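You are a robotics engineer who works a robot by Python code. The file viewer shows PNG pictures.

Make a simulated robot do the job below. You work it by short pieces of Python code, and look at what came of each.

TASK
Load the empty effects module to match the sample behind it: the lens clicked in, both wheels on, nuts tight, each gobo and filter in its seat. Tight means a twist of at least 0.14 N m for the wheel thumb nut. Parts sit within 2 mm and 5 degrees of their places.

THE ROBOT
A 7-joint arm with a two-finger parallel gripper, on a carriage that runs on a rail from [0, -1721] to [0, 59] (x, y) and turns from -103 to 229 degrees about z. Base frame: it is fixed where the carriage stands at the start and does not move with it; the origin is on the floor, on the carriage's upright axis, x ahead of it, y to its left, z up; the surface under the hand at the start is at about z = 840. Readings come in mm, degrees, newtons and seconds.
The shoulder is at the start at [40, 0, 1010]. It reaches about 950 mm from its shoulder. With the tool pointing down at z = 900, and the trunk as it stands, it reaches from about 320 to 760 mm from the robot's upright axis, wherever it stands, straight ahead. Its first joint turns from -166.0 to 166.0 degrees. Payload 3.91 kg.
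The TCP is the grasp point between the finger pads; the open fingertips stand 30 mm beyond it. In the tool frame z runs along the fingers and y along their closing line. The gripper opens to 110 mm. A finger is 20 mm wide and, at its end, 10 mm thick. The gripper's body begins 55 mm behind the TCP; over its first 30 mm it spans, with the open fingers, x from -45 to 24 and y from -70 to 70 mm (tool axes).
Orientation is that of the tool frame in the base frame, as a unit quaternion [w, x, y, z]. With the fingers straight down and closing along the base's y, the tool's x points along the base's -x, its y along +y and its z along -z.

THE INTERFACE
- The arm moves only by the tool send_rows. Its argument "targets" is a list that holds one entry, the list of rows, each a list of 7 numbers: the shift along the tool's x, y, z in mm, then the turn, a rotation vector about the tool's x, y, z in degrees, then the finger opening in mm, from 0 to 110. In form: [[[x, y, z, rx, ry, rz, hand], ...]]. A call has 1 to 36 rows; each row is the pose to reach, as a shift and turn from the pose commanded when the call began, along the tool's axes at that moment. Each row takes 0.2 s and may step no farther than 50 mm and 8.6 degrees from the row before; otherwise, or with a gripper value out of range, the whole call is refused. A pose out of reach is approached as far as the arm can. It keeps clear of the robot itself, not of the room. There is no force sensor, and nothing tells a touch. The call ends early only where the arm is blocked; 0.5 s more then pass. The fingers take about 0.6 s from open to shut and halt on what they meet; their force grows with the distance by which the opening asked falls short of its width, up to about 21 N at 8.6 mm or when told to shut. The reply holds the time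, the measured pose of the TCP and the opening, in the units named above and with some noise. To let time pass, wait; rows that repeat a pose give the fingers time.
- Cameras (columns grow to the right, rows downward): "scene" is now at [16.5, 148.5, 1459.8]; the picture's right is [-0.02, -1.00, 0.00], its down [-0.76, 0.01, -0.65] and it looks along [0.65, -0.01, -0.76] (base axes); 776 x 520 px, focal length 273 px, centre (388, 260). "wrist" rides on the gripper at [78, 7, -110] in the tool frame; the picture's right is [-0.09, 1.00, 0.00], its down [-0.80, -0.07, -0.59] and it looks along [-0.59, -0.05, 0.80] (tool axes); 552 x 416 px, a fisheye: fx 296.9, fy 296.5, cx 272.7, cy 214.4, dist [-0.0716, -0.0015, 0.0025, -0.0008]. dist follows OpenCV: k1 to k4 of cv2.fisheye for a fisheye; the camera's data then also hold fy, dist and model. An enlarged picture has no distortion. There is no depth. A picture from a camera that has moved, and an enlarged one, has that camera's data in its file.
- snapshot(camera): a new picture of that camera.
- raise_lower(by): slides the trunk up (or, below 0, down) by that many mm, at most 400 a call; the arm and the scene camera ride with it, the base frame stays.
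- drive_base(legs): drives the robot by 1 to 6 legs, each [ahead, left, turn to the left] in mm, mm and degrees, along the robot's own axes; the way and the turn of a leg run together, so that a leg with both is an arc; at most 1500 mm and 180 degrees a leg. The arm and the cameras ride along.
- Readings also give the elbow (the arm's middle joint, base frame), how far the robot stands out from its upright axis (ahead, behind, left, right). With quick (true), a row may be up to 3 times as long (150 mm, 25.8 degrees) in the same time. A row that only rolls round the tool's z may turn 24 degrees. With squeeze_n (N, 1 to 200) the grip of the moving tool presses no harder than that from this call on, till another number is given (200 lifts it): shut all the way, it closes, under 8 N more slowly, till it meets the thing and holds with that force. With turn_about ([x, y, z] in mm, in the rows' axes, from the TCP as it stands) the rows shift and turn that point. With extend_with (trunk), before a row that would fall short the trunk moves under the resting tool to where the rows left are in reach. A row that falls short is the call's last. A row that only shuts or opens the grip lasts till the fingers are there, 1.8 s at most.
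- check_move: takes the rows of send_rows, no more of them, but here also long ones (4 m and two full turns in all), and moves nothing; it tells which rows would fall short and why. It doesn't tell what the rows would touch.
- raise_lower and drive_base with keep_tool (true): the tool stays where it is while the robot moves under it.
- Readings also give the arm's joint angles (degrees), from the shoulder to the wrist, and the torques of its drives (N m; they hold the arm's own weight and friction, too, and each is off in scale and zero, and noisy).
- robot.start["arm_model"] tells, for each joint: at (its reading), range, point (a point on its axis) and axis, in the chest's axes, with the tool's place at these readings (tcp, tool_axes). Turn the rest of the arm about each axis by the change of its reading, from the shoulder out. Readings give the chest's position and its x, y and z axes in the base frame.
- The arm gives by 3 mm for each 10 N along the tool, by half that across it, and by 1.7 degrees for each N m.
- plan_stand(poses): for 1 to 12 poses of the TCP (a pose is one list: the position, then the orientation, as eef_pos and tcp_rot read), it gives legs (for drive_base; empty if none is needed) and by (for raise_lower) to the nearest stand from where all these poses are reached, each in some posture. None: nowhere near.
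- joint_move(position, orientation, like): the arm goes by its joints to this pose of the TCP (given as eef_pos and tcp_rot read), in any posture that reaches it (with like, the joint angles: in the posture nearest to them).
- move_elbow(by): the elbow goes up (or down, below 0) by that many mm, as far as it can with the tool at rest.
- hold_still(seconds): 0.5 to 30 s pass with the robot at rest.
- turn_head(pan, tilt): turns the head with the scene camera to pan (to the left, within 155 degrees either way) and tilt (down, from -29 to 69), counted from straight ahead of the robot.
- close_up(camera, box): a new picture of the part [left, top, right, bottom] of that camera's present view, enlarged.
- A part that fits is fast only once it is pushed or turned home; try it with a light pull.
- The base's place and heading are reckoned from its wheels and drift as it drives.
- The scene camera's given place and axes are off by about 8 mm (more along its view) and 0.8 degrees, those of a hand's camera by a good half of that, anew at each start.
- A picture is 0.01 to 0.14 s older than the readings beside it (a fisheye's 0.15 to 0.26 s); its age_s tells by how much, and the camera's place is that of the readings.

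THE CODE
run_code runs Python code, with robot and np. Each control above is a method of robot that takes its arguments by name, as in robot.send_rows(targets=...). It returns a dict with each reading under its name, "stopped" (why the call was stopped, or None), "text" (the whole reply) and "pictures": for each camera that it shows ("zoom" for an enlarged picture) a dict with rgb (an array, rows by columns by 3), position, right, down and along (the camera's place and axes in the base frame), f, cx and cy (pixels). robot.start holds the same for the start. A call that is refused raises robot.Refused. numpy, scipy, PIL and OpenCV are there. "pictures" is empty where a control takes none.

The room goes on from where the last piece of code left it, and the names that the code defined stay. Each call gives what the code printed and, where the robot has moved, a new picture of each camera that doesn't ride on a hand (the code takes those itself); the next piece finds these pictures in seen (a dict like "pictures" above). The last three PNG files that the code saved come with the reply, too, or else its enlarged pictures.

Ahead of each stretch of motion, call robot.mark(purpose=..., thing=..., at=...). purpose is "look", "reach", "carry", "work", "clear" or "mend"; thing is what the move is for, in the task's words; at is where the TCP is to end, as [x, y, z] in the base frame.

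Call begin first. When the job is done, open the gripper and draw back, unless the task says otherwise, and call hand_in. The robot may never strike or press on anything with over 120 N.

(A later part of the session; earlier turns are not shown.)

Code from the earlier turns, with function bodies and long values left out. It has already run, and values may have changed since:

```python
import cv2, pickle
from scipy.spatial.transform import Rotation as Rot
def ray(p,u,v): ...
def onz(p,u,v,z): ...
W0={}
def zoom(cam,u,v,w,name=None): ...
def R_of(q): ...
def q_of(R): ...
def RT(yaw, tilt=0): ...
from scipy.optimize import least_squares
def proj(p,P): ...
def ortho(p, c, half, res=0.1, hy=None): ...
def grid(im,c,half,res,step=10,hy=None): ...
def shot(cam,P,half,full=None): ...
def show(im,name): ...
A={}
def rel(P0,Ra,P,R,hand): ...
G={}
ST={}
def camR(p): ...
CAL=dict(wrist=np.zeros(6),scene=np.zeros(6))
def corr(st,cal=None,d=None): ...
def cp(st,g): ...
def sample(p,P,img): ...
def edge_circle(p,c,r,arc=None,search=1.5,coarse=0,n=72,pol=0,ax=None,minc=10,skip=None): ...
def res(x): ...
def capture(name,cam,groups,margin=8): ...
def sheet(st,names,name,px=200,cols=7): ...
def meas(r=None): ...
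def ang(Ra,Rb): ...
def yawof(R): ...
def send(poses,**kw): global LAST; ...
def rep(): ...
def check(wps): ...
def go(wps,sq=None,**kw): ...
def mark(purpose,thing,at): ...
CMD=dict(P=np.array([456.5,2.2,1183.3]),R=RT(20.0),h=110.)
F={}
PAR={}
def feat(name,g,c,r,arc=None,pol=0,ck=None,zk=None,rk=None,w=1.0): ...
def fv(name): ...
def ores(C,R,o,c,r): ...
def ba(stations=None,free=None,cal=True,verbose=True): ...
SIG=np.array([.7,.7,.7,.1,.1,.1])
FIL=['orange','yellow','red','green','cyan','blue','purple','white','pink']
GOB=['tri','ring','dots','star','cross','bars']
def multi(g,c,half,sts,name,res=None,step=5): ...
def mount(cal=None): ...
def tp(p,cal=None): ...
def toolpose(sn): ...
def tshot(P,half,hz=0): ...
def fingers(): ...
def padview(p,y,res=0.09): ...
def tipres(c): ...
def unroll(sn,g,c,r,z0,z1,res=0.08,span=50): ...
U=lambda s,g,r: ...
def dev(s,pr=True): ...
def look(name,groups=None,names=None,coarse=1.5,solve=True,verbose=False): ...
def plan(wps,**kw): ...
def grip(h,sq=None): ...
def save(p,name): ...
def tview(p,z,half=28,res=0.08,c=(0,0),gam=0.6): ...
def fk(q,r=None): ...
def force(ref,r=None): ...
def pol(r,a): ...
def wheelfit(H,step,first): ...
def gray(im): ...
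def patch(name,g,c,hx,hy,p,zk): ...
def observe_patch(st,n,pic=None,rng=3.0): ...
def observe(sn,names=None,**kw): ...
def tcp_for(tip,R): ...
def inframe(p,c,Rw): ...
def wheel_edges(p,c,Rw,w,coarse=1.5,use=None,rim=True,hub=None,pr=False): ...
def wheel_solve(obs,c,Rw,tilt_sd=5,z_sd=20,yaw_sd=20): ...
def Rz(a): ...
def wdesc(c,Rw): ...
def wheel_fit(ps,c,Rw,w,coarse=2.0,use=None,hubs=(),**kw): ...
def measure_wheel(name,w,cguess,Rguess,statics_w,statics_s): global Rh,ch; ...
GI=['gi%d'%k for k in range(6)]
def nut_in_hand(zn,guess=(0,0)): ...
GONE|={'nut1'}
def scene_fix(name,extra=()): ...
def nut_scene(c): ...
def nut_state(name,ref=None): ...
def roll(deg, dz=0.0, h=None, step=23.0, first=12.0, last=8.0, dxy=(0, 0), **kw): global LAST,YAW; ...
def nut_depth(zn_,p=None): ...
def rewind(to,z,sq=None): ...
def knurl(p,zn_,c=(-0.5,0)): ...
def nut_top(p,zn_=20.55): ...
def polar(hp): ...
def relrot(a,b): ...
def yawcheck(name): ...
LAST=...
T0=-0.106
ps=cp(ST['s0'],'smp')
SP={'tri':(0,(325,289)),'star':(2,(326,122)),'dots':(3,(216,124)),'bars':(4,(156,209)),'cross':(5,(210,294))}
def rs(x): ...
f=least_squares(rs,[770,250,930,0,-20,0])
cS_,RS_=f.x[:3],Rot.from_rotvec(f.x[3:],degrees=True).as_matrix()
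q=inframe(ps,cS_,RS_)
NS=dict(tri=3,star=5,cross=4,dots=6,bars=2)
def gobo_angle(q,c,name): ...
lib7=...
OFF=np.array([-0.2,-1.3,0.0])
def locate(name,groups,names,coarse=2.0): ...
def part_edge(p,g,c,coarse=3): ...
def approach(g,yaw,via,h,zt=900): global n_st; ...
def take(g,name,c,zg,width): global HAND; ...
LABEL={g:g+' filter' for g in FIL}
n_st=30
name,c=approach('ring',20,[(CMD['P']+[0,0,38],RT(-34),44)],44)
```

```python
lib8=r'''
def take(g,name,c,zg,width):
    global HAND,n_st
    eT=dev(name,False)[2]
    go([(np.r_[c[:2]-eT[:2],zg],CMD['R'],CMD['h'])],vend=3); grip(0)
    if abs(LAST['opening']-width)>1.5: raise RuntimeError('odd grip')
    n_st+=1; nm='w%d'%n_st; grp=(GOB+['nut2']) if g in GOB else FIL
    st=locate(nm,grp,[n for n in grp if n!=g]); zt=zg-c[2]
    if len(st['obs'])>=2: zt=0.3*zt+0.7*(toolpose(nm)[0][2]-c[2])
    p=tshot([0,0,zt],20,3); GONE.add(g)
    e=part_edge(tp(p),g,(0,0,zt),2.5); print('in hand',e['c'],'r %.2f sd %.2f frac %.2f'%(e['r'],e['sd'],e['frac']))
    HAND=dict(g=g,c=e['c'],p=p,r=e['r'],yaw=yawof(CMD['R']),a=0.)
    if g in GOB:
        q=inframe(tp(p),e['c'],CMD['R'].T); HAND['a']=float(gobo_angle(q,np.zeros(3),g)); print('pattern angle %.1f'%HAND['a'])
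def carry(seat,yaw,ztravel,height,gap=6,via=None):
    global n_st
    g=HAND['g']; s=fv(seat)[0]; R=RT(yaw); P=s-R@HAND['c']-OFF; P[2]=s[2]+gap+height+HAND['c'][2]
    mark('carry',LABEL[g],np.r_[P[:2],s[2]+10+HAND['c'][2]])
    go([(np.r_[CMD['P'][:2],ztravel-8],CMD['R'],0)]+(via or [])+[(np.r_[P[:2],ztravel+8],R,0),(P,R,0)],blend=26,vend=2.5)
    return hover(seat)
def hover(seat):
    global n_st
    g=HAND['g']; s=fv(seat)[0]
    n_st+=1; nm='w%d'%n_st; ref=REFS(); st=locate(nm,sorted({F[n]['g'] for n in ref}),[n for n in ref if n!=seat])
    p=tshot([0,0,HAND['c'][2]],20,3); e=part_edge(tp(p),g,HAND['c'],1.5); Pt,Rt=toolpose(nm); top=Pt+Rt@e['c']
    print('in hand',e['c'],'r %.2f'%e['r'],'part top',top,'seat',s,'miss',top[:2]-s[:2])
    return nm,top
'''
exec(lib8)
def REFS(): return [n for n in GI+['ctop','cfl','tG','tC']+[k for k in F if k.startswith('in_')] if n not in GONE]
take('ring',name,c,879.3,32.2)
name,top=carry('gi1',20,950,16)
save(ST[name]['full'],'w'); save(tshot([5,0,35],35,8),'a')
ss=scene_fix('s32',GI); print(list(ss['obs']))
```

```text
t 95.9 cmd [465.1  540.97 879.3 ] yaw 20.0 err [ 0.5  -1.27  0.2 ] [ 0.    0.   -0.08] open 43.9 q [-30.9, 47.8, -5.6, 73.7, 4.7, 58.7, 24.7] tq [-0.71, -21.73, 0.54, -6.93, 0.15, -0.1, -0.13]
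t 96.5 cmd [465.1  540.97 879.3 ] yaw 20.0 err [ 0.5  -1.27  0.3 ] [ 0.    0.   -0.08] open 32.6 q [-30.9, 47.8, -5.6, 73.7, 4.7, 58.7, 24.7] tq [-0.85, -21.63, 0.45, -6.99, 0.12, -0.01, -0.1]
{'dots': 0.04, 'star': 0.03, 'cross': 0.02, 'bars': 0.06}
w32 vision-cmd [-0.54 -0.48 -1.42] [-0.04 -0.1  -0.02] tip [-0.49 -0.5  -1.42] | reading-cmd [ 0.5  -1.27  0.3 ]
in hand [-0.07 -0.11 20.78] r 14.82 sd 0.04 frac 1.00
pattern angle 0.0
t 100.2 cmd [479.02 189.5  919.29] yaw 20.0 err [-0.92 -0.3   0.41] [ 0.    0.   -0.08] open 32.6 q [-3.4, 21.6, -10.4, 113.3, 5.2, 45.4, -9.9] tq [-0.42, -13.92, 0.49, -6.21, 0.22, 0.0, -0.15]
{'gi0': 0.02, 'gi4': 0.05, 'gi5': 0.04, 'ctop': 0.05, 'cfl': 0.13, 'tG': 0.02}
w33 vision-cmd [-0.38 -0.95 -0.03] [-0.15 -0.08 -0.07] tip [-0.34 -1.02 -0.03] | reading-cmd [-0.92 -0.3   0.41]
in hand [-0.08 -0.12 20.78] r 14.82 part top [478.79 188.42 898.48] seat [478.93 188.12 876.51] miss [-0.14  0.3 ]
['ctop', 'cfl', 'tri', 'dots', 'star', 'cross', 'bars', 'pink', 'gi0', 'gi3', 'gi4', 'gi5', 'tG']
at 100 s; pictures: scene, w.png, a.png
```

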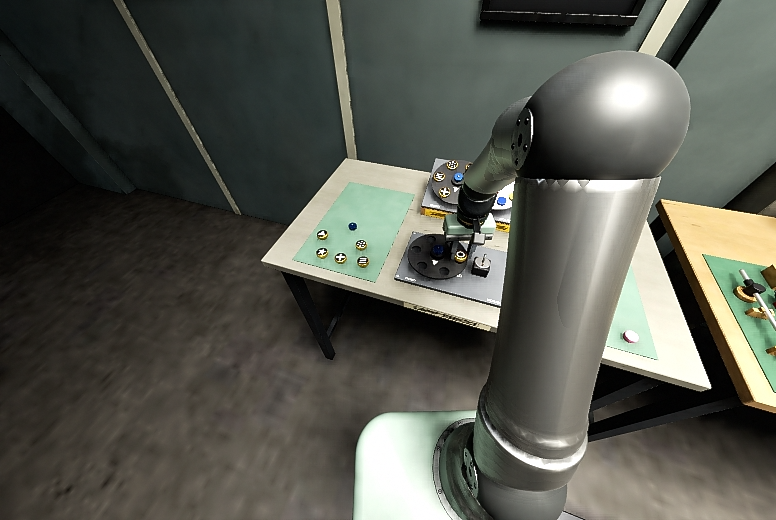

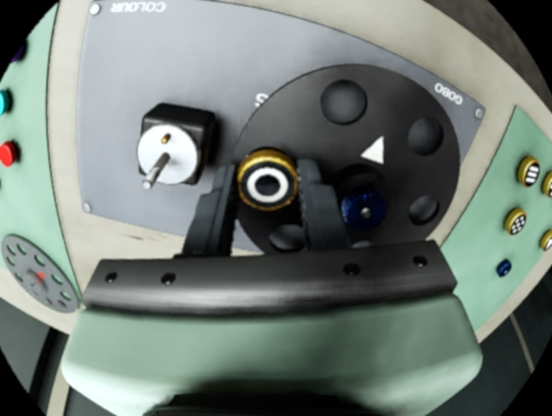

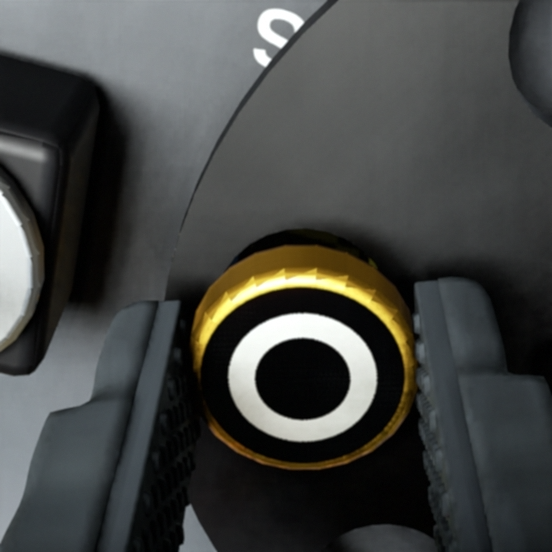

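```python
def ores(C,R,o,c,r):
    D=o['rays']@R.T; t=(c[2]-C[2])/D[:,2]; E=C[:2]+D[:,:2]*t[:,None]-c[:2]; d=np.hypot(*E.T); res=d-r
    if 'fullc' not in o: o['fullc']=np.linalg.norm((E/d[:,None]).mean(0))<0.3
    return res-0.7*res.mean() if o['fullc'] else res
for k in ['w22','w23','w24']: ST[k]['sig']=SIG*[1,1,1,1,1,8 if k=='w22' else 2]
ST['w21']['sig']=SIG*[1,1,1,1,1,3]
for k in ['w31','w32','w33']: ST[k]['sig']=np.array([.6,.6,.6,.1,.1,.1])
ba(); print(mount()[0]); print(wheelfit(GI,60,30)); print(PAR['z:gob'],PAR['r:gob'],fv('gtop')[0],fv('ctop')[0])
for k in ['w31','w32','w33']: dev(k)
zt=0.3*(879.3-PAR['z:gob'])+0.7*(toolpose('w32')[0][2]-PAR['z:gob'])
e=part_edge(tp(HAND['p']),'ring',(0,0,zt),1.5); HAND['c']=e['c']; Pt,Rt=toolpose('w33'); top=Pt+Rt@e['c']; print(e['c'],e['r'],top,fv('gi1')[0])
def scene_part(g,top):
    ss=scene_fix('sn'); ss['pics']['n']=shot('scene',top,25,cp(ss,'full')); p=cp(ss,'n'); del ST['sn']
    e=part_edge(p,g,top,2)
    if e: print('scene part',e['c'],'r %.2f sd %.2f frac %.2f'%(e['r'],e['sd'],e['frac']))
    return p,e
p,e=scene_part('ring',top); save(p,'a')
```

```text
scene [-2.56  5.5  13.24 -0.24 -0.62  0.66] wrist [ 1.7   1.12 -6.79  0.23  0.36 -0.13] +- [0.18 0.3  0.5  0.03 0.04 0.05]
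s21 14 d [ 0.07 -0.06  0.06 -0.   -0.01 -0.  ] rms 0.06 {}
w22 6 d [ 1.38  1.62 -0.55 -0.04 -0.59  1.1 ] rms 0.05 {}
w23 6 d [ 0.32 -0.07 -0.57 -0.01  0.05 -0.03] rms 0.05 {}
w24 6 d [-0.1  -0.58  0.28  0.09 -0.01 -0.07] rms 0.04 {}
w31 5 d [-1.1   0.89 -1.42 -0.02  0.04 -0.01] rms 0.03 {}
w32 4 d [-1.06 -0.28 -0.26 -0.    0.07 -0.01] rms 0.02 {}
w33 6 d [-0.08  0.45 -0.05 -0.04  0.09  0.03] rms 0.05 {}
s32 13 d [ 0.04  0.02 -0.01 -0.   -0.01  0.01] rms 0.07 {}
[  80.98    8.77 -116.12]
(array([479.34, 248.38, 876.27]), array([60.09, 60.06, 60.06, 60.07, 60.02, 60.09]), array([179.55, 179.6 , 179.57, 179.58, 179.55, 179.57]))
857.2802044316929 14.731687605747585 [479.78 248.61 902.38] [479.83 128.49 920.32]
w31 vision-cmd [-0.58 -0.96  0.73] [-0.05 -0.05 -0.01] tip [-0.56 -0.99  0.73] | reading-cmd [ 0.33 -0.45  0.5 ]
w32 vision-cmd [-0.47 -0.37 -1.7 ] [-0.02 -0.05 -0.03] tip [-0.44 -0.39 -1.7 ] | reading-cmd [ 0.5  -1.27  0.3 ]
w33 vision-cmd [-0.43 -0.91 -0.23] [-0.08 -0.06 -0.05] tip [-0.39 -0.95 -0.23] | reading-cmd [-0.92 -0.3   0.41]
[-0.11 -0.01 20.83] 14.820657074994356 [478.73 188.59 898.23] [478.92 188.32 876.27]
scene part [478.93 188.39 898.23] r 14.81 sd 0.04 frac 0.68
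at 100 s; pictures: a.png
```

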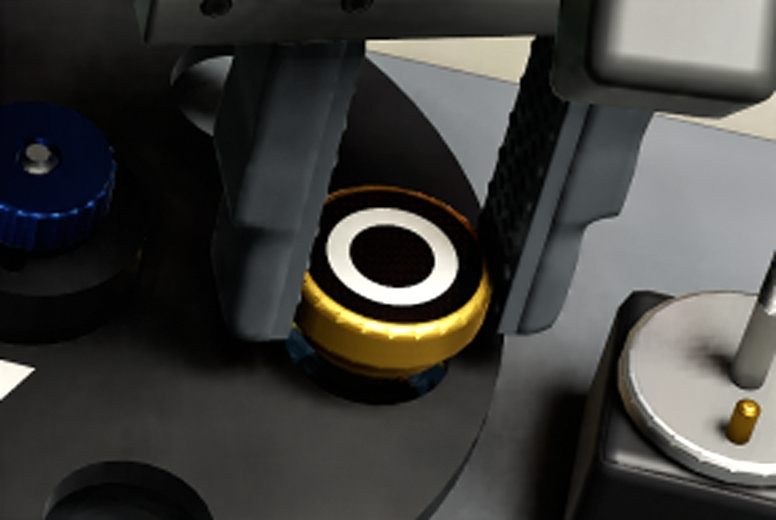

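```python
REF=LAST; s=fv('gi1')[0]
d=np.r_[(s-top)[:2]*0.6,s[2]+10-top[2]]
go([(CMD['P']+d+[0,0,-4],CMD['R'],0)],acc=4,vend=1.5,vmax=5)
print('force',force(REF))
name,top=hover('gi1'); p,e=scene_part('ring',top); save(p,'a')
```

```text
t 101.3 cmd [479.14 189.34 903.32] yaw 20.0 err [-0.34 -1.84  3.98] [ 0.4  -0.28 -0.08] open 32.5 q [-2.8, 22.9, -10.0, 113.9, 6.1, 43.5, -10.7] tq [-1.07, -9.65, 1.61, -3.41, 0.25, -0.32, -0.11]
force [  1.04   1.12 -11.08]
{'gi0': 0.09, 'gi4': 0.14, 'gi5': 0.08, 'ctop': 0.13, 'cfl': 0.23, 'tG': 0.12}
w34 vision-cmd [-0.06 -1.21  2.8 ] [-0.06  0.2  -0.14] tip [-0.16 -1.24  2.8 ] | reading-cmd [-0.34 -1.84  3.98]
in hand [-0.09 -0.04 20.83] r 14.80 part top [479.11 188.11 885.29] seat [478.92 188.32 876.27] miss [ 0.19 -0.21]
scene part [479.45 187.94 885.29] r 14.78 sd 0.06 frac 0.69
at 101 s; pictures: scene, a.png
```

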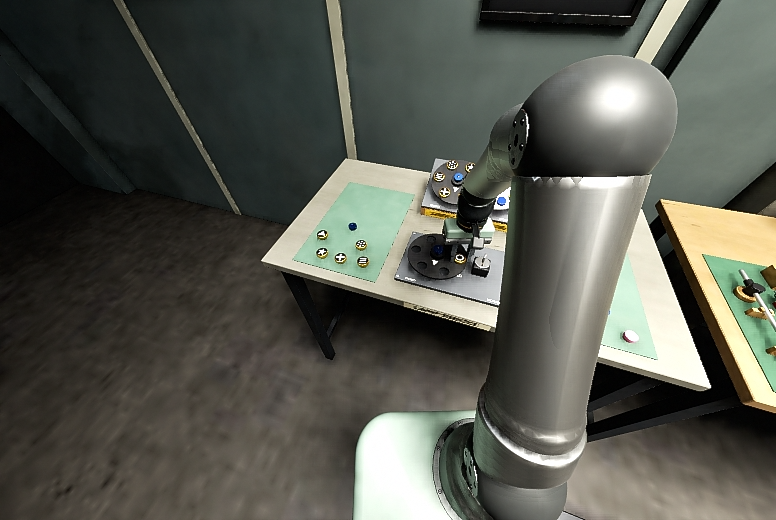

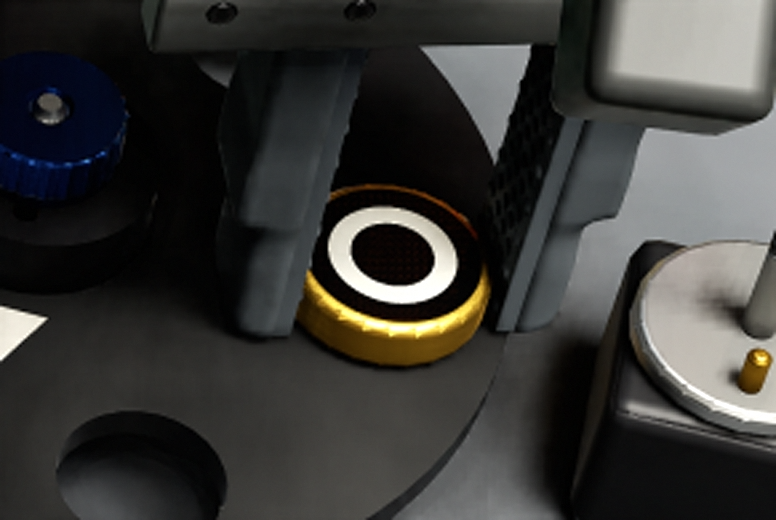

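```python
mark('work','ring gobo',CMD['P']+[0,0,5.7])
go([(CMD['P']+[0,0,5.7],CMD['R'],0)],acc=3,vend=1.5,vmax=4)
print('force',force(REF))
name,top=hover('gi1'); p,e=scene_part('ring',top); save(p,'a')
```

```text
t 102.2 cmd [479.14 189.34 909.02] yaw 20.0 err [ 0.06 -1.54  0.58] [ 0.02 -0.11 -0.08] open 32.6 q [-3.2, 22.6, -10.2, 113.8, 5.5, 44.0, -10.1] tq [-0.94, -14.49, 0.35, -5.97, 0.11, 0.02, -0.1]
force [-0.17 -0.3   0.53]
{'gi0': 0.03, 'gi4': 0.02, 'gi5': 0.04, 'ctop': 0.03, 'cfl': 0.13, 'tG': 0.04}
w35 vision-cmd [-0.23 -1.13 -1.89] [-0.05 -0.1  -0.03] tip [-0.18 -1.15 -1.89] | reading-cmd [ 0.06 -1.54  0.58]
in hand [-0.09 -0.04 20.83] r 14.80 part top [479.04 188.19 886.31] seat [478.92 188.32 876.27] miss [ 0.13 -0.13]
scene part [480.82 187.99 886.31] r 14.85 sd 0.05 frac 0.74
at 102 s; pictures: scene, a.png
```

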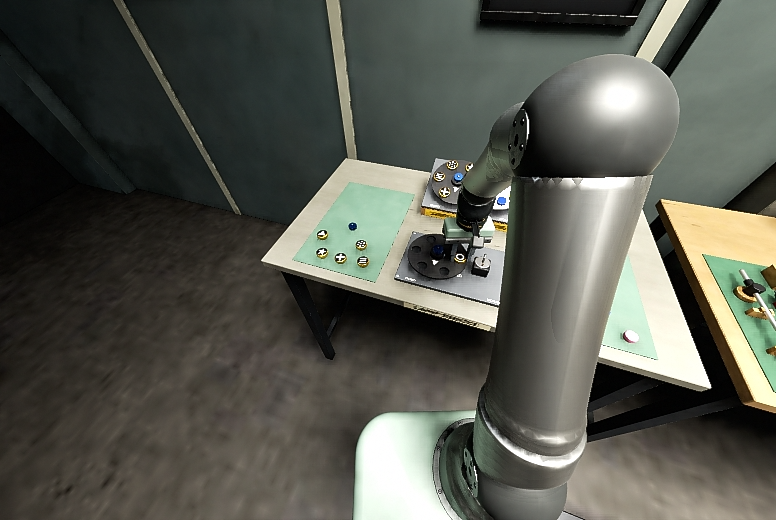

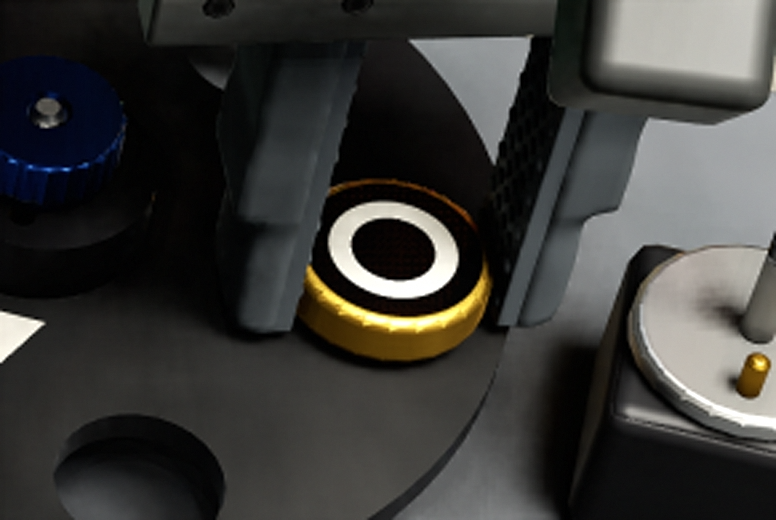

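```python
P0=CMD['P'].copy(); zN=907.3
go([(np.r_[P0[:2],zN+9],CMD['R'],0)],acc=4,vend=3,vmax=5)
go([(np.r_[P0[:2],zN-7.5],CMD['R'],0)],acc=4,vend=1.5,vmax=5)
print('force',force(REF)); p,e=scene_part('ring',np.r_[s[:2],885.3]); pa=p['rgb']
go([(np.r_[P0[:2],zN+1.7],CMD['R'],0)],acc=3,vend=1.0,vmax=4)
print('force',force(REF)); p,e=scene_part('ring',np.r_[s[:2],886.3]); show(np.hstack([pa,p['rgb']]),'a')
```

```text
t 103.0 cmd [479.14 189.34 916.3 ] yaw 20.0 err [0.56 0.46 0.9 ] [ 0.02 -0.11 -0.08] open 32.6 q [-3.3, 22.0, -10.3, 113.5, 5.3, 44.8, -10.0] tq [-1.02, -14.71, 0.36, -6.18, 0.07, 0.02, -0.08]
t 104.2 cmd [479.14 189.34 899.8 ] yaw 20.0 err [ 0.16 -2.44  7.5 ] [ 0.62 -0.24 -0.08] open 32.5 q [-2.5, 23.0, -9.7, 113.8, 6.3, 43.4, -11.0] tq [-1.49, -6.74, 2.13, -1.97, 0.3, -0.61, -0.14]
force [  2.16   1.97 -18.17]
scene part [479.56 187.78 885.3 ] r 14.77 sd 0.09 frac 0.72
t 105.3 cmd [479.14 189.34 909.  ] yaw 20.0 err [ 1.36 -0.44  0.9 ] [ 0.04 -0.23  0.04] open 32.6 q [-3.1, 22.6, -10.1, 113.7, 5.5, 44.0, -10.1] tq [-0.95, -14.49, 0.4, -5.97, 0.13, 0.02, -0.09]
force [-0.19 -0.21  0.51]
scene part [481.11 187.86 886.3 ] r 14.86 sd 0.05 frac 0.72
at 105 s; pictures: scene, a.png
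```

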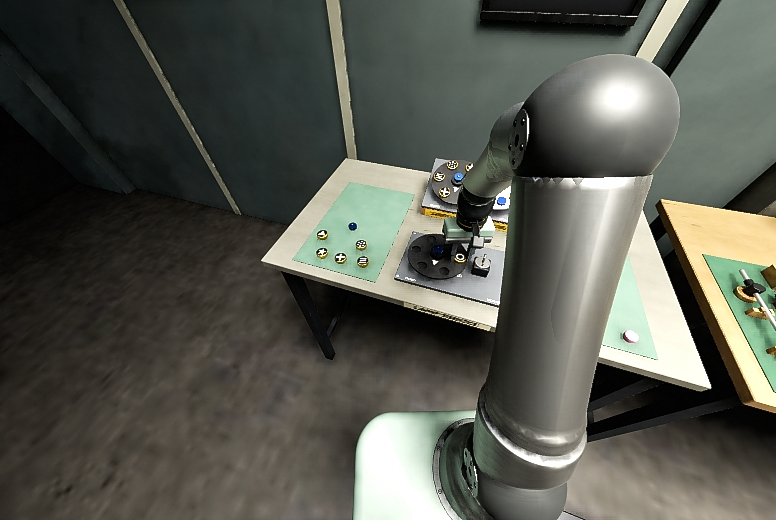

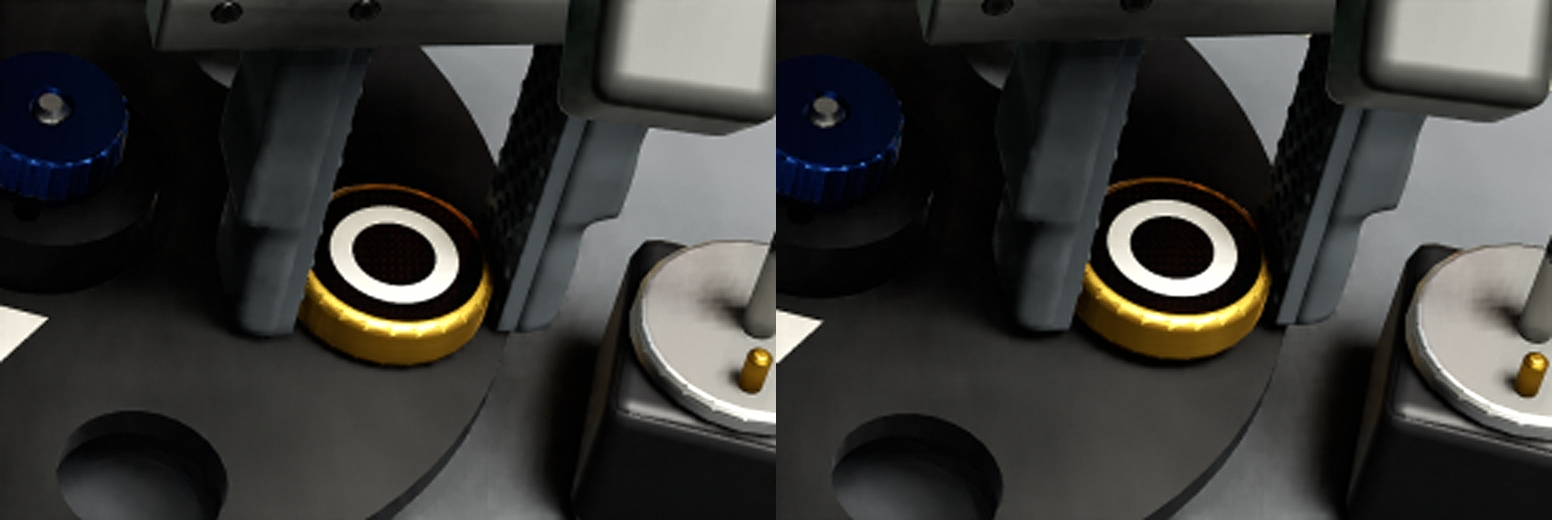

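```python
lib9=r'''
def insert(seat,top,press=1.0):
    s=fv(seat)[0]; REF=LAST; g=HAND['g']
    miss=(s-top)[:2]
    if np.linalg.norm(miss)>1.3: raise RuntimeError('far off')
    P1=CMD['P']+np.r_[miss*0.8,-2.5]; P2=CMD['P']+np.r_[miss*0.8,s[2]+HEAD[g in GOB]-top[2]-press]
    go([(P1,CMD['R'],0),(P2,CMD['R'],0)],acc=3,vend=1.5,vmax=5,blend=2)
    Fz=force(REF); print('force',Fz)
    if Fz[2]<-8: save(tshot([5,0,25],35,8),'a'); raise RuntimeError('it binds')
def placed(g,seat):
    c=fv(seat)[0]+[0,0,HEAD[g in GOB]]; GONE.add(seat); G['in_'+g]=(c,22)
    if g in GOB: feat('in_'+g,'in_'+g,c,14.75,pol=1,zk='in_gob',rk='gob')
    else: feat('in_'+g,'in_'+g,c,13.4,arc=(-75,75),zk='in_fil',rk='fil')
    SEATED[g]=seat
HEAD={True:10.0,False:9.0}; SEATED={}
def release(h,zup):
    g=HAND['g']; mark('clear',LABEL[g],np.r_[CMD['P'][:2],zup]); grip(h)
    return [(np.r_[CMD['P'][:2],zup],CMD['R'],h)]
'''
exec(lib9)
mark('carry','ring gobo',np.r_[P0[:2],zN])
go([(np.r_[P0[:2],zN-0.8],CMD['R'],0)],acc=2,vend=1.5,vmax=3)
via=release(44,950); placed('ring','gi1')
name,c=approach('tri',30,via+[([478,330,952],RT(24),44)],44)
take('tri',name,c,879.6,32.5)
name,top=carry('gi0',30-HAND['a'],950,16)
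save(ST[name]['full'],'w'); p,e=scene_part('tri',top); save(p,'a')
```

```text
t 105.9 cmd [479.14 189.34 906.5 ] yaw 20.0 err [ 1.06 -1.34  1.2 ] [ 0.04 -0.23  0.04] open 32.6 q [-3.1, 22.8, -10.1, 113.8, 5.5, 43.7, -10.2] tq [-0.38, -13.31, 0.86, -5.42, 0.22, -0.05, -0.17]
t 106.5 cmd [479.14 189.34 906.5 ] yaw 20.0 err [ 1.26 -1.34  1.1 ] [ 0.02 -0.11  0.04] open 43.5 q [-2.9, 22.9, -10.0, 113.8, 5.7, 43.7, -10.3] tq [-0.77, -13.44, 0.9, -4.77, 0.23, 0.0, -0.17]
t 110.2 cmd [470.37 606.07 900.  ] yaw 30.0 err [-1.17  0.23  0.9 ] [0.   0.   0.13] open 43.6 q [-32.4, 55.7, -3.3, 54.4, 2.8, 70.0, 19.6] tq [-0.76, -23.91, 0.84, -7.12, 0.15, -0.1, -0.12]
{'tri': 0.03, 'dots': 0.03, 'star': 0.02, 'nut2': 0.02}
w36 vision-cmd [-1.14 -0.08  0.95] [-0.02 -0.05  0.08] tip [-1.11 -0.09  0.95] | reading-cmd [-1.17  0.23  0.9 ]
tri seen at [470.21 604.77 857.28] scene (array([470.22, 604.76, 857.28]), np.float64(0.08), np.float64(0.97))
t 111.1 cmd [471.32 604.86 879.6 ] yaw 30.0 err [-0.52 -1.06  0.  ] [0.   0.   0.13] open 43.6 q [-32.2, 56.9, -3.2, 55.4, 2.9, 67.8, 19.4] tq [-0.55, -24.0, 0.82, -7.45, 0.15, -0.1, -0.14]
t 111.7 cmd [471.32 604.86 879.6 ] yaw 30.0 err [ 1.58 -1.56  0.6 ] [0.   0.   0.13] open 32.7 q [-32.1, 56.8, -3.2, 55.6, 2.9, 67.6, 19.3] tq [-0.84, -24.29, 0.73, -7.22, 0.12, -0.08, -0.13]
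{'dots': 0.04, 'star': 0.02, 'nut2': 0.01}
w37 vision-cmd [-0.67 -0.06 -0.69] [0.18 0.07 0.08] tip [-0.71  0.03 -0.69] | reading-cmd [ 1.58 -1.56  0.6 ]
in hand [-0.    0.02 21.83] r 14.86 sd 0.02 frac 0.93
pattern angle 5.0
t 115.6 cmd [427.27 220.02 920.1 ] yaw 25.0 err [-0.87 -2.12  0.5 ] [-0.09 -0.14  0.26] open 32.7 q [-8.4, 16.5, -8.9, 120.8, 3.7, 42.8, -7.9] tq [-0.56, -12.19, 0.77, -5.92, 0.19, -0.02, -0.14]
{'cfl': 0.12, 'tG': 0.02, 'tC': 0.03}
w38 vision-cmd [-0.36 -1.22 -0.12] [-0.07 -0.12  0.1 ] tip [-0.3  -1.26 -0.12] | reading-cmd [-0.87 -2.12  0.5 ]
in hand [-0.    0.02 21.83] r 14.85 part top [426.95 218.79 898.15] seat [427.06 218.74 876.27] miss [-0.12  0.05]
scene part [426.74 218.5  898.15] r 14.81 sd 0.04 frac 0.81
at 116 s; pictures: scene, w.png, a.png
```

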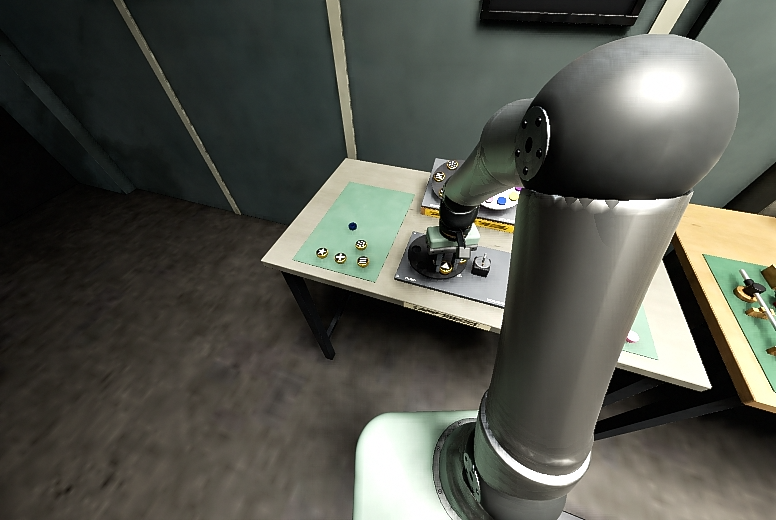

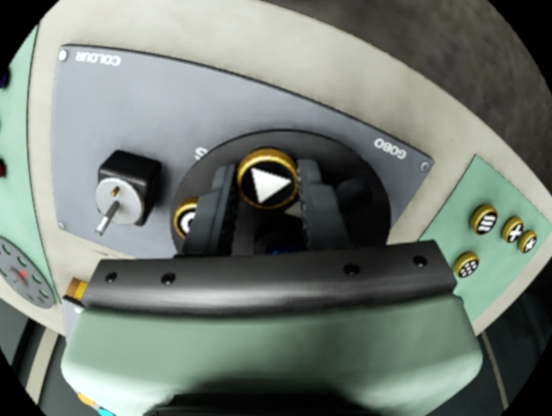

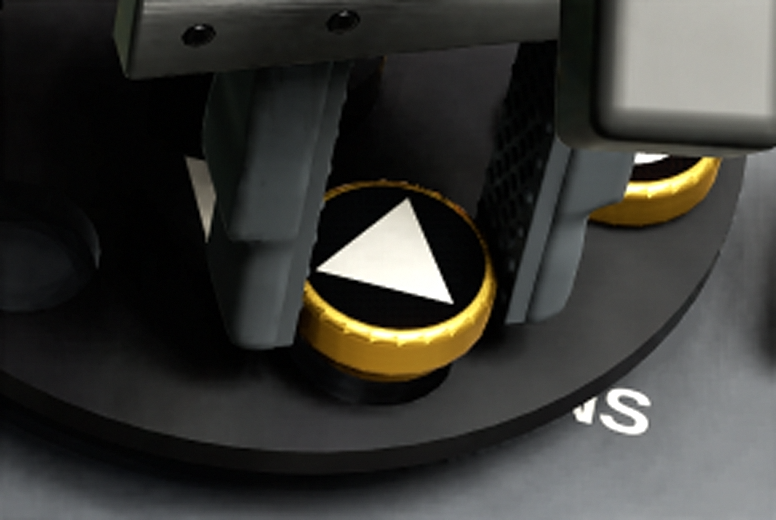

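```python
def mixtop(top,e):
    return top if e is None or e['sd']>0.1 or e['frac']<0.6 or np.linalg.norm(e['c']-top)>1 else (top+e['c'])/2
insert('gi0',mixtop(top,e),0.8)
via=release(44,950); placed('tri','gi0')
name,c=approach('star',30,via,44)
take('star',name,c,879.8,32.5)
name,top=carry('gi2',30-HAND['a'],950,16)
save(ST[name]['full'],'w'); p,e=scene_part('star',top); save(p,'a')
```

```text
t 116.6 cmd [427.45 220.1  907.42] yaw 25.0 err [ 0.05 -1.2   2.18] [ 0.02 -0.11  0.14] open 32.7 q [-8.2, 17.9, -8.7, 121.3, 4.1, 40.9, -8.3] tq [-0.37, -12.85, 0.98, -5.19, 0.21, 0.11, -0.16]
force [-0.75 -0.13  0.26]
t 117.1 cmd [427.45 220.1  907.42] yaw 25.0 err [ 0.15 -1.2   1.28] [ 0.02 -0.11  0.14] open 43.8 q [-8.1, 18.0, -8.7, 121.4, 4.1, 40.8, -8.3] tq [-0.91, -12.88, 0.63, -5.38, 0.06, 0.04, -0.08]
t 120.5 cmd [402.51 571.15 900.  ] yaw 30.0 err [-0.11 -0.85  1.1 ] [-0.22 -0.06 -0.09] open 43.7 q [-35.4, 43.7, -2.7, 77.4, 2.0, 59.1, 22.5] tq [-0.77, -20.93, 0.88, -6.82, 0.15, -0.08, -0.11]
{'dots': 0.02, 'star': 0.02, 'cross': 0.04, 'bars': 0.04}
w39 vision-cmd [-0.38 -0.86  0.23] [-0.07 -0.02 -0.02] tip [-0.37 -0.9   0.23] | reading-cmd [-0.11 -0.85  1.1 ]
star seen at [402.31 569.85 857.28] scene (array([402.3 , 569.88, 857.28]), np.float64(0.09), np.float64(0.96))
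t 121.4 cmd [402.68 570.75 879.8 ] yaw 30.0 err [ 0.42 -0.35  1.3 ] [-0.22 -0.06 -0.09] open 43.7 q [-35.3, 45.2, -2.6, 78.1, 2.0, 56.9, 22.5] tq [-0.75, -21.02, 0.88, -6.51, 0.14, -0.13, -0.12]
t 122.3 cmd [402.68 570.75 879.8 ] yaw 30.0 err [ 0.42 -0.45  1.2 ] [-0.22 -0.06 -0.09] open 32.8 q [-35.3, 45.2, -2.6, 78.2, 2.0, 56.9, 22.5] tq [-0.8, -21.04, 0.85, -6.69, 0.15, -0.01, -0.1]
{'dots': 0.03, 'cross': 0.02, 'bars': 0.04}
w40 vision-cmd [-0.64 -0.57 -0.4 ] [-0.11  0.03 -0.04] tip [-0.66 -0.63 -0.4 ] | reading-cmd [ 0.42 -0.45  1.2 ]
in hand [-0.25  0.03 22.24] r 14.81 sd 0.02 frac 0.75
pattern angle 2.1
t 126.0 cmd [531.11 219.12 920.51] yaw 27.9 err [ 0.39 -0.02  1.49] [-0.25 -0.42  0.12] open 32.8 q [-1.9, 28.4, -7.0, 101.5, 4.1, 50.2, -14.8] tq [-1.19, -16.93, 0.57, -6.21, 0.08, -0.04, -0.08]
{'gi4': 0.04, 'gi5': 0.06, 'ctop': 0.12, 'cfl': 0.1, 'in_ring': 0.36, 'in_tri': 0.24}
w41 vision-cmd [ 0.37 -1.57  1.23] [-0.07 -0.2   0.13] tip [ 0.47 -1.61  1.23] | reading-cmd [ 0.39 -0.02  1.49]
in hand [-0.26  0.03 22.24] r 14.80 part top [531.77 217.67 899.49] seat [531.12 217.96 876.27] miss [ 0.65 -0.29]
scene part [529.94 218.21 899.49] r 14.76 sd 0.05 frac 0.49
at 126 s; pictures: scene, w.png, a.png
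```

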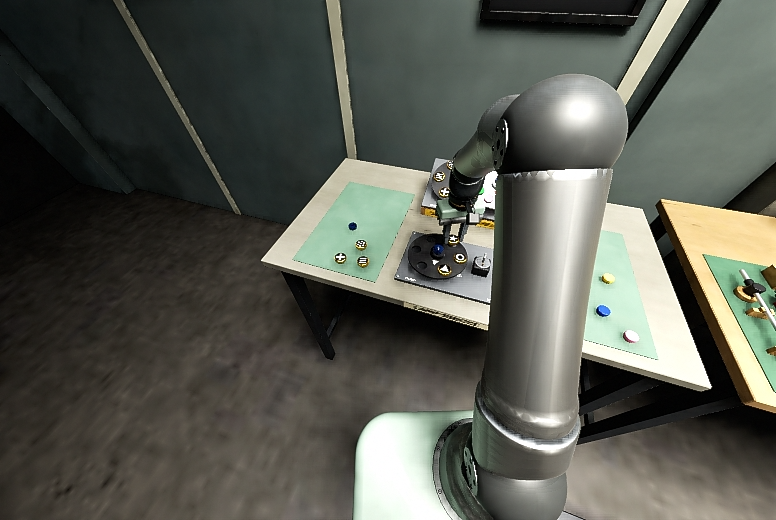

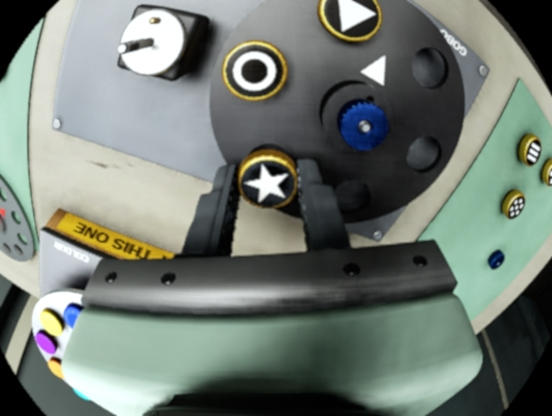

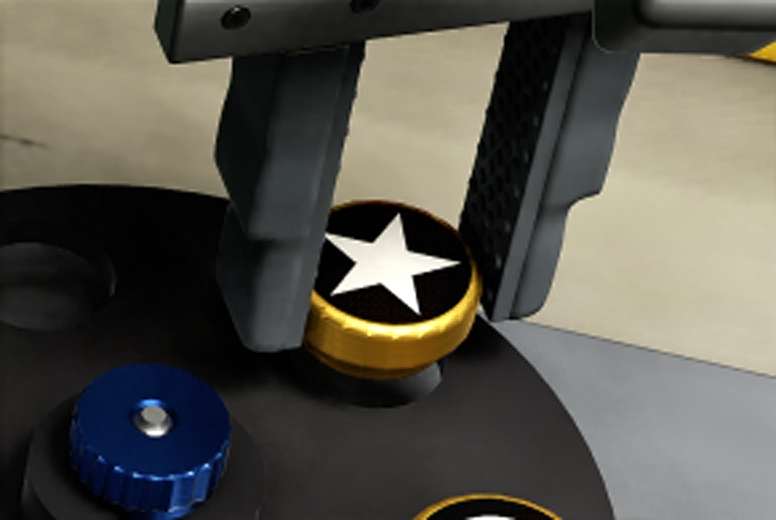

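```python
def settle_refs(name,verbose=True):
    # seated parts have play in their seats: solve for their places from this wrist view and a scene view
    ins=[k for k in F if k.startswith('in_') and k not in GONE]
    ss=scene_fix('s'+name); fs=cp(ss,'full')
    for k in ins: ss['pics'][k]=shot('scene',G[k][0],22,fs)
    observe('s'+name,ins,coarse=1.5,search=0.55); observe(name,ins,coarse=1.5,search=0.55)
    sts=[s for s in ST if any(k in ST[s]['obs'] for k in ins)]
    ba(sts,free=[key for k in ins for key in F[k]['keys'][:3]],cal=False,verbose=False)
    if verbose:
        for k in ins: print(k,'off seat',fv(k)[0]-fv(SEATED[k[3:]])[0],[s for s in sts if k in ST[s]['obs']])
for k in ['ring','tri']:
    F['in_'+k]['keys'][2]='z:in_'+k; PAR['z:in_'+k]=PAR['z:in_gob']
settle_refs('w41'); dev('w41'); st=ST['w41']; C,R=corr(st); print({n:round(float(np.sqrt(np.mean(ores(C,R,o,*fv(n))**2))),2) for n,o in st['obs'].items()})
Pt,Rt=toolpose('w41'); top=Pt+Rt@HAND['c']; print(top,fv('gi2')[0]); p,e=scene_part('star',top)
print('tri angle',gobo_angle(cp(ST['sw41'],'in_tri'),fv('in_tri')[0],'tri'))
```

```text
in_ring off seat [ 0.2  -0.55 10.18] ['w41', 'sw41']
in_tri off seat [-0.34 -0.08 10.21] ['w41', 'sw41']
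w41 vision-cmd [ 0.31 -1.55  1.26] [-0.1  -0.18  0.13] tip [ 0.41 -1.61  1.26] | reading-cmd [ 0.39 -0.02  1.49]
{'gi4': 0.04, 'gi5': 0.04, 'ctop': 0.06, 'cfl': 0.14, 'in_tri': 0.01, 'in_ring': 0.01}
[531.7  217.67 899.53] [531.12 217.96 876.27]
scene part [529.87 218.18 899.53] r 14.72 sd 0.05 frac 0.51
tri angle 0.0011320789761443057
at 126 s; pictures: 1337_zoom.png, 1338_zoom.png, 1339_zoom.png
```

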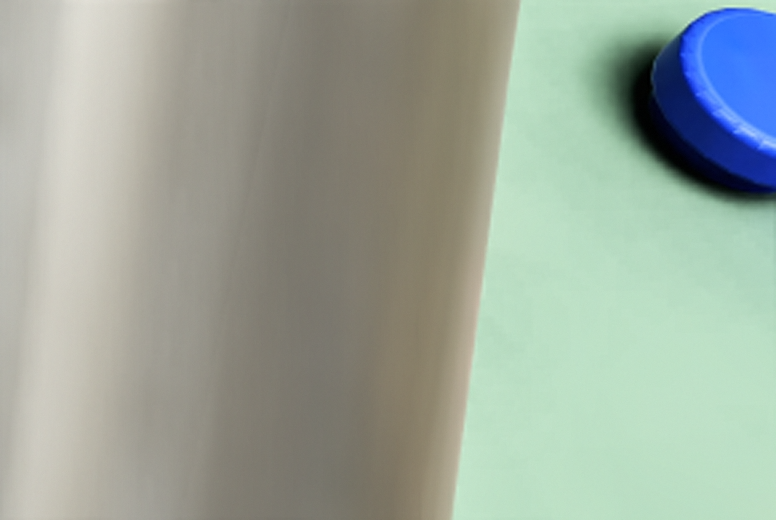

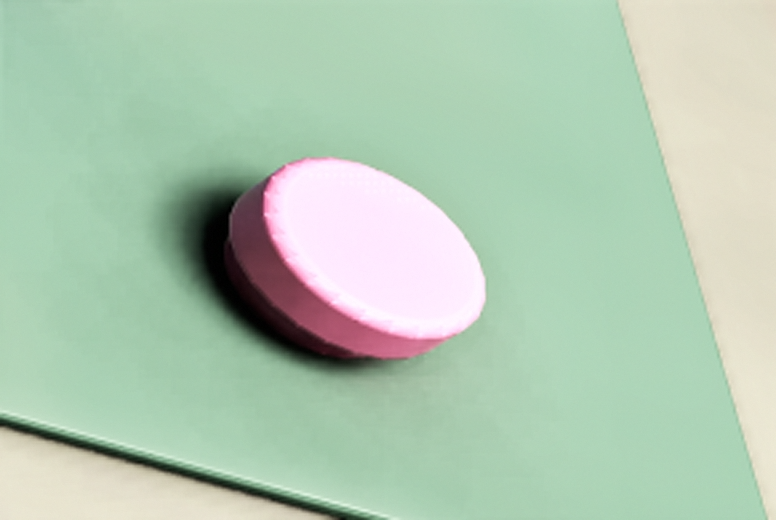

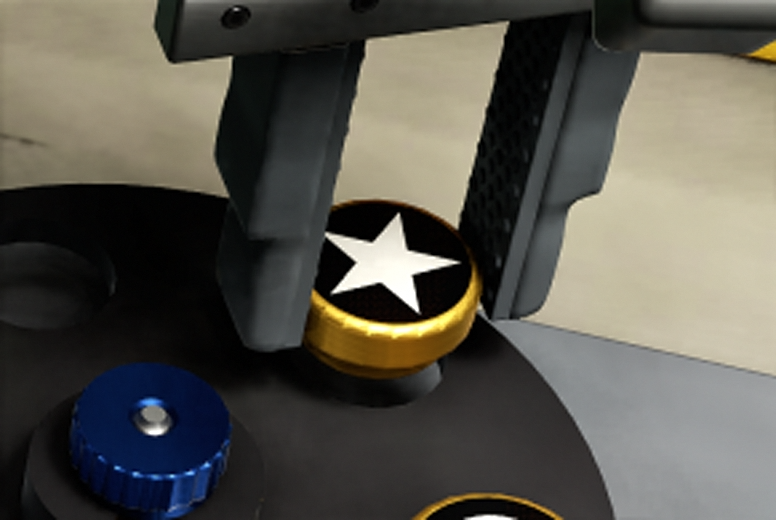

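```python
HEAD[True]=10.2
def insert(seat,top,e=None,press=0.7):
    s=fv(seat)[0]; REF=LAST; g=HAND['g']; top=top.copy()
    if e is not None and e['sd']<0.1 and e['frac']>0.45 and abs(e['c'][1]-top[1])<0.9: top[1]=(top[1]+e['c'][1])/2
    miss=(s-top)[:2]
    if np.linalg.norm(miss)>1.5: raise RuntimeError('far off')
    xy=CMD['P'][:2]+miss*0.8
    go([(np.r_[xy,CMD['P'][2]-2.5],CMD['R'],0),(np.r_[xy,s[2]+HEAD[g in GOB]+HAND['c'][2]-press],CMD['R'],0)],acc=3,vend=1.5,vmax=5,blend=2)
    Fz=force(REF); print('force',Fz)
    if Fz[2]<-8: save(tshot([5,0,25],35,8),'a'); raise RuntimeError('it binds')
def placed(g,seat):
    c=fv(seat)[0]+[0,0,HEAD[g in GOB]]; GONE.add(seat); G['in_'+g]=(c,22)
    if g in GOB: feat('in_'+g,'in_'+g,c,14.75,pol=1,rk='gob')
    else: feat('in_'+g,'in_'+g,c,13.4,arc=(-75,75),rk='fil')
    SEATED[g]=seat
def scene_refs():
    # seated parts have play: take their xy from the scene camera while the arm is away
    ins=[k for k in F if k.startswith('in_') and k not in GONE and k not in FIXED]
    if not ins: return
    ss=scene_fix('sn'); fs=cp(ss,'full')
    for k in ins:
        ss['pics'][k]=shot('scene',G[k][0],22,fs); e=part_edge(cp(ss,k),k[3:],fv(k)[0],2)
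        if e and e['sd']<0.1 and e['frac']>0.7:
            print(k,'scene: off seat',(e['c']-fv(SEATED[k[3:]])[0])[:2]); PAR['x:'+k],PAR['y:'+k]=e['c'][:2]; FIXED.add(k)
    del ST['sn']
FIXED={'in_ring','in_tri'}
def REFS(): return [n for n in GI+['ctop','cfl','tG','tC']+sorted(FIXED) if n not in GONE]
insert('gi2',top,e)
via=release(44,950); placed('star','gi2')
name,c=approach('dots',30,via,44); scene_refs()
take('dots',name,c,879.8,32.5)
name,top=carry('gi3',30-HAND['a'],950,16)
save(ST[name]['full'],'w'); p,e=scene_part('dots',top); save(p,'a')
```

```text
t 127.1 cmd [530.65 219.15 908.01] yaw 27.9 err [ 0.15 -1.85  2.89] [-0.25 -0.42  0.12] open 32.8 q [-3.0, 29.4, -8.4, 102.1, 5.2, 48.7, -15.7] tq [-0.5, -15.3, 0.68, -5.34, 0.25, -0.19, -0.15]
force [ 0.56  0.42 -3.6 ]
t 127.7 cmd [530.65 219.15 908.01] yaw 27.9 err [ 1.35 -0.95 -0.11] [-0.28 -0.31  0.12] open 43.6 q [-2.9, 29.5, -8.3, 102.1, 5.2, 48.6, -15.8] tq [-0.93, -16.99, 0.39, -5.85, 0.11, -0.12, -0.1]
t 130.6 cmd [467.42 474.93 900.  ] yaw 30.0 err [ 1.08 -0.33 -0.6 ] [-0.25  0.05  0.02] open 43.6 q [-25.4, 39.7, -3.5, 84.9, 2.5, 55.6, 11.2] tq [-0.54, -20.15, 0.89, -6.36, 0.16, -0.08, -0.15]
{'dots': 0.02, 'cross': 0.02, 'bars': 0.02}
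w42 vision-cmd [-0.02 -0.67  0.68] [-0.07 -0.04  0.14] tip [ 0.   -0.71  0.68] | reading-cmd [ 1.08 -0.33 -0.6 ]
dots seen at [467.21 473.62 857.28] scene (array([467.28, 473.61, 857.28]), np.float64(0.06), np.float64(0.99))
t 131.5 cmd [467.21 474.33 879.8 ] yaw 30.0 err [ 0.19 -0.73 -0.1 ] [-0.25  0.05  0.02] open 43.6 q [-25.2, 41.1, -3.4, 86.0, 2.5, 53.1, 11.1] tq [-0.62, -20.15, 0.89, -6.26, 0.15, -0.1, -0.14]
t 132.1 cmd [467.21 474.33 879.8 ] yaw 30.0 err [ 0.09 -0.73 -0.1 ] [-0.25  0.05  0.02] open 32.9 q [-25.2, 41.1, -3.4, 86.0, 2.5, 53.1, 11.1] tq [-0.55, -20.09, 0.76, -6.32, 0.16, -0.04, -0.14]
{'cross': 0.03, 'bars': 0.02}
w43 vision-cmd [-0.17 -1.42 -1.44] [-0.22  0.04  0.13] tip [-0.2  -1.53 -1.44] | reading-cmd [ 0.09 -0.73 -0.1 ]
in hand [-0.94 -0.08 21.51] r 14.81 sd 0.02 frac 0.93
pattern angle 5.4
t 135.0 cmd [530.89 279.01 919.78] yaw 24.6 err [ 0.01 -0.41  0.32] [-0.38  0.15  0.34] open 32.9 q [-8.9, 31.2, -8.2, 97.0, 4.9, 52.3, -6.1] tq [-0.47, -17.7, 0.59, -6.33, 0.18, -0.05, -0.15]
{'gi4': 0.07, 'gi5': 0.08, 'ctop': 0.05, 'cfl': 0.25, 'in_ring': 0.06}
w44 vision-cmd [-0.61 -0.72  1.13] [-0.34  0.09  0.22] tip [-0.66 -0.9   1.13] | reading-cmd [ 0.01 -0.41  0.32]
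in hand [-0.96 -0.04 21.51] r 14.81 part top [531.13 278.53 899.4 ] seat [531.58 278.03 876.27] miss [-0.45  0.5 ]
scene part [529.56 278.07 899.4 ] r 14.74 sd 0.04 frac 0.53
at 135 s; pictures: scene, w.png, a.png
```

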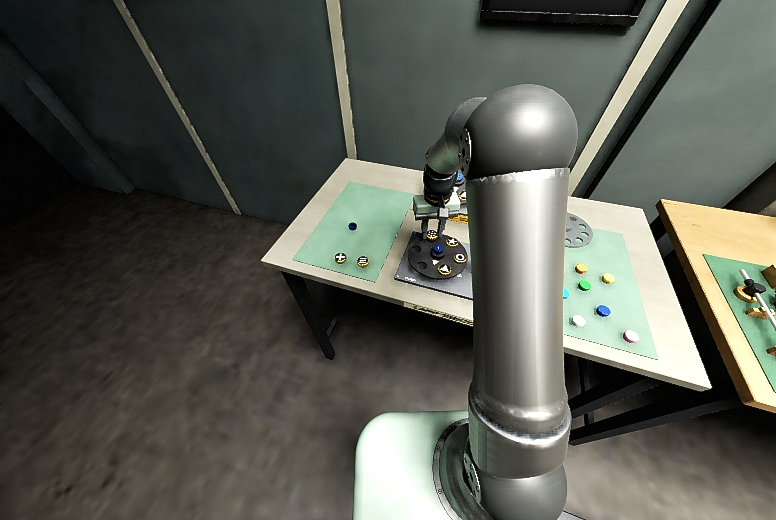

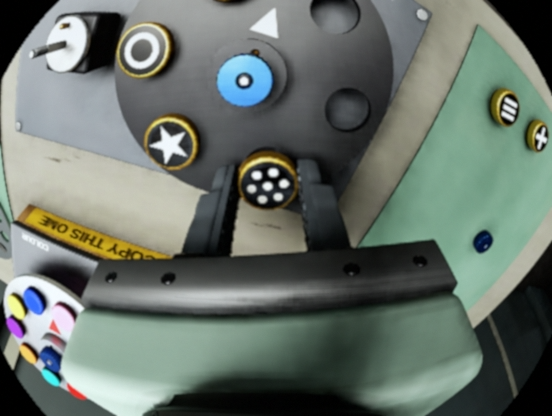

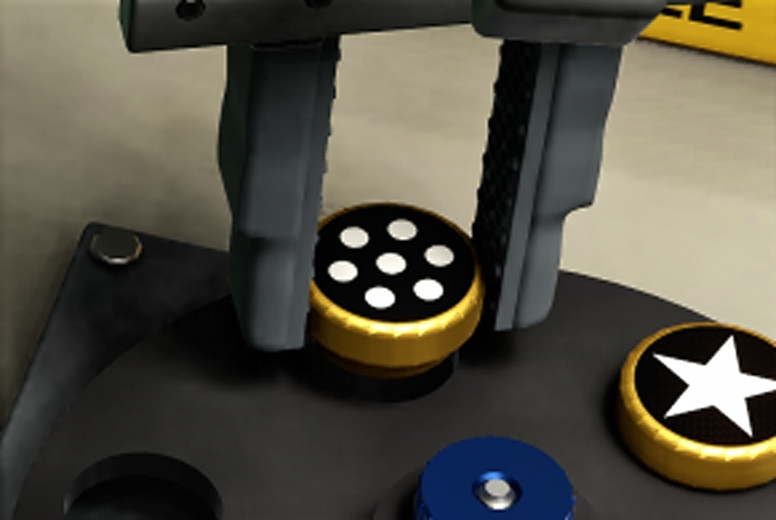

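```python
ST[name]['pics']['in_star']=shot('wrist',G['in_star'][0],22,cp(ST[name],'full'))
settle_refs(name); FIXED.add('in_star'); print('star angle',gobo_angle(cp(ST[name],'in_star'),fv('in_star')[0],'star'))
assert abs(PAR['z:in_star']-876.27-10.2)<0.7
insert('gi3',top,e)
via=release(44,950); placed('dots','gi3')
name,c=approach('bars',35,via,44)
take('bars',name,c,880.2,32.5)
name,top=carry('gi4',35-HAND['a'],948,16)
save(ST[name]['full'],'w'); p,e=scene_part('bars',top); save(p,'a')
```

```text
in_ring off seat [ 0.26 -0.56 10.17] ['w41', 'sw41', 'w44', 'sw44']
in_tri off seat [-0.32 -0.12 10.23] ['w41', 'sw41', 'sw44']
in_star off seat [-0.25  0.07 10.1 ] ['w44', 'sw44']
star angle 0.1952364033900674
t 136.0 cmd [531.25 278.8  907.28] yaw 24.6 err [-0.55 -0.4   1.72] [-0.38  0.15  0.34] open 32.9 q [-8.7, 32.2, -8.1, 97.4, 5.1, 51.0, -6.2] tq [-0.45, -15.71, 0.79, -5.45, 0.21, -0.04, -0.15]
force [-0.04  0.12 -3.42]
t 136.6 cmd [531.25 278.8  907.28] yaw 24.6 err [ 0.45 -0.9   0.82] [0.06 0.25 0.34] open 43.4 q [-8.3, 32.2, -7.8, 97.4, 5.5, 50.9, -6.7] tq [-1.41, -17.47, 0.45, -5.53, 0.16, -0.04, -0.05]
t 139.3 cmd [408.79 444.78 900.  ] yaw 35.0 err [-0.99 -1.88  0.1 ] [-0.15 -0.29  0.17] open 43.3 q [-26.8, 31.3, -2.2, 100.2, 1.1, 48.5, 9.1] tq [-1.14, -17.55, 1.03, -5.88, 0.16, -0.1, -0.06]
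{'bars': 0.04}
w45 vision-cmd [-0.84 -0.88 -0.19] [-0.11 -0.07  0.08] tip [-0.8  -0.94 -0.19] | reading-cmd [-0.99 -1.88  0.1 ]
bars seen at [408.59 443.49 857.28] scene (array([408.64, 443.53, 857.28]), np.float64(0.06), np.float64(0.99))
t 140.3 cmd [409.39 444.43 880.2 ] yaw 35.0 err [ 0.11 -1.03  0.3 ] [-0.15 -0.29  0.17] open 43.3 q [-26.6, 33.1, -2.1, 100.8, 1.1, 46.1, 9.0] tq [-0.56, -17.91, 0.91, -5.65, 0.14, -0.1, -0.11]
t 140.9 cmd [409.39 444.43 880.2 ] yaw 35.0 err [ 0.11 -0.93  0.3 ] [-0.15 -0.29  0.17] open 32.7 q [-26.6, 33.1, -2.1, 100.8, 1.1, 46.1, 9.0] tq [-0.61, -17.51, 0.92, -5.82, 0.16, -0.02, -0.12]
nothing seen
in hand [-0.27 -0.07 22.92] r 14.81 sd 0.02 frac 0.93
pattern angle 14.1
t 143.4 cmd [479.74 309.67 921.19] yaw 20.9 err [ 0.16 -0.07 -0.49] [0.11 0.02 0.1 ] open 32.7 q [-13.5, 26.7, -7.0, 104.2, 4.3, 49.3, 3.5] tq [-0.88, -16.36, 0.68, -6.08, 0.13, -0.11, -0.07]
{'gi5': 0.4, 'cfl': 0.46, 'in_ring': 0.11, 'in_star': 0.13, 'in_tri': 0.13, 'tG': 0.14}
w47 vision-cmd [-0.53 -1.26  0.51] [-0.1  -0.18 -0.05] tip [-0.44 -1.31  0.51] | reading-cmd [ 0.16 -0.07 -0.49]
in hand [-0.27 -0.04 22.92] r 14.81 part top [479.54 308.43 898.78] seat [479.81 308.4  876.27] miss [-0.27  0.03]
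scene part [478.73 307.93 898.78] r 14.77 sd 0.05 frac 0.81
at 143 s; pictures: scene, w.png, a.png
```

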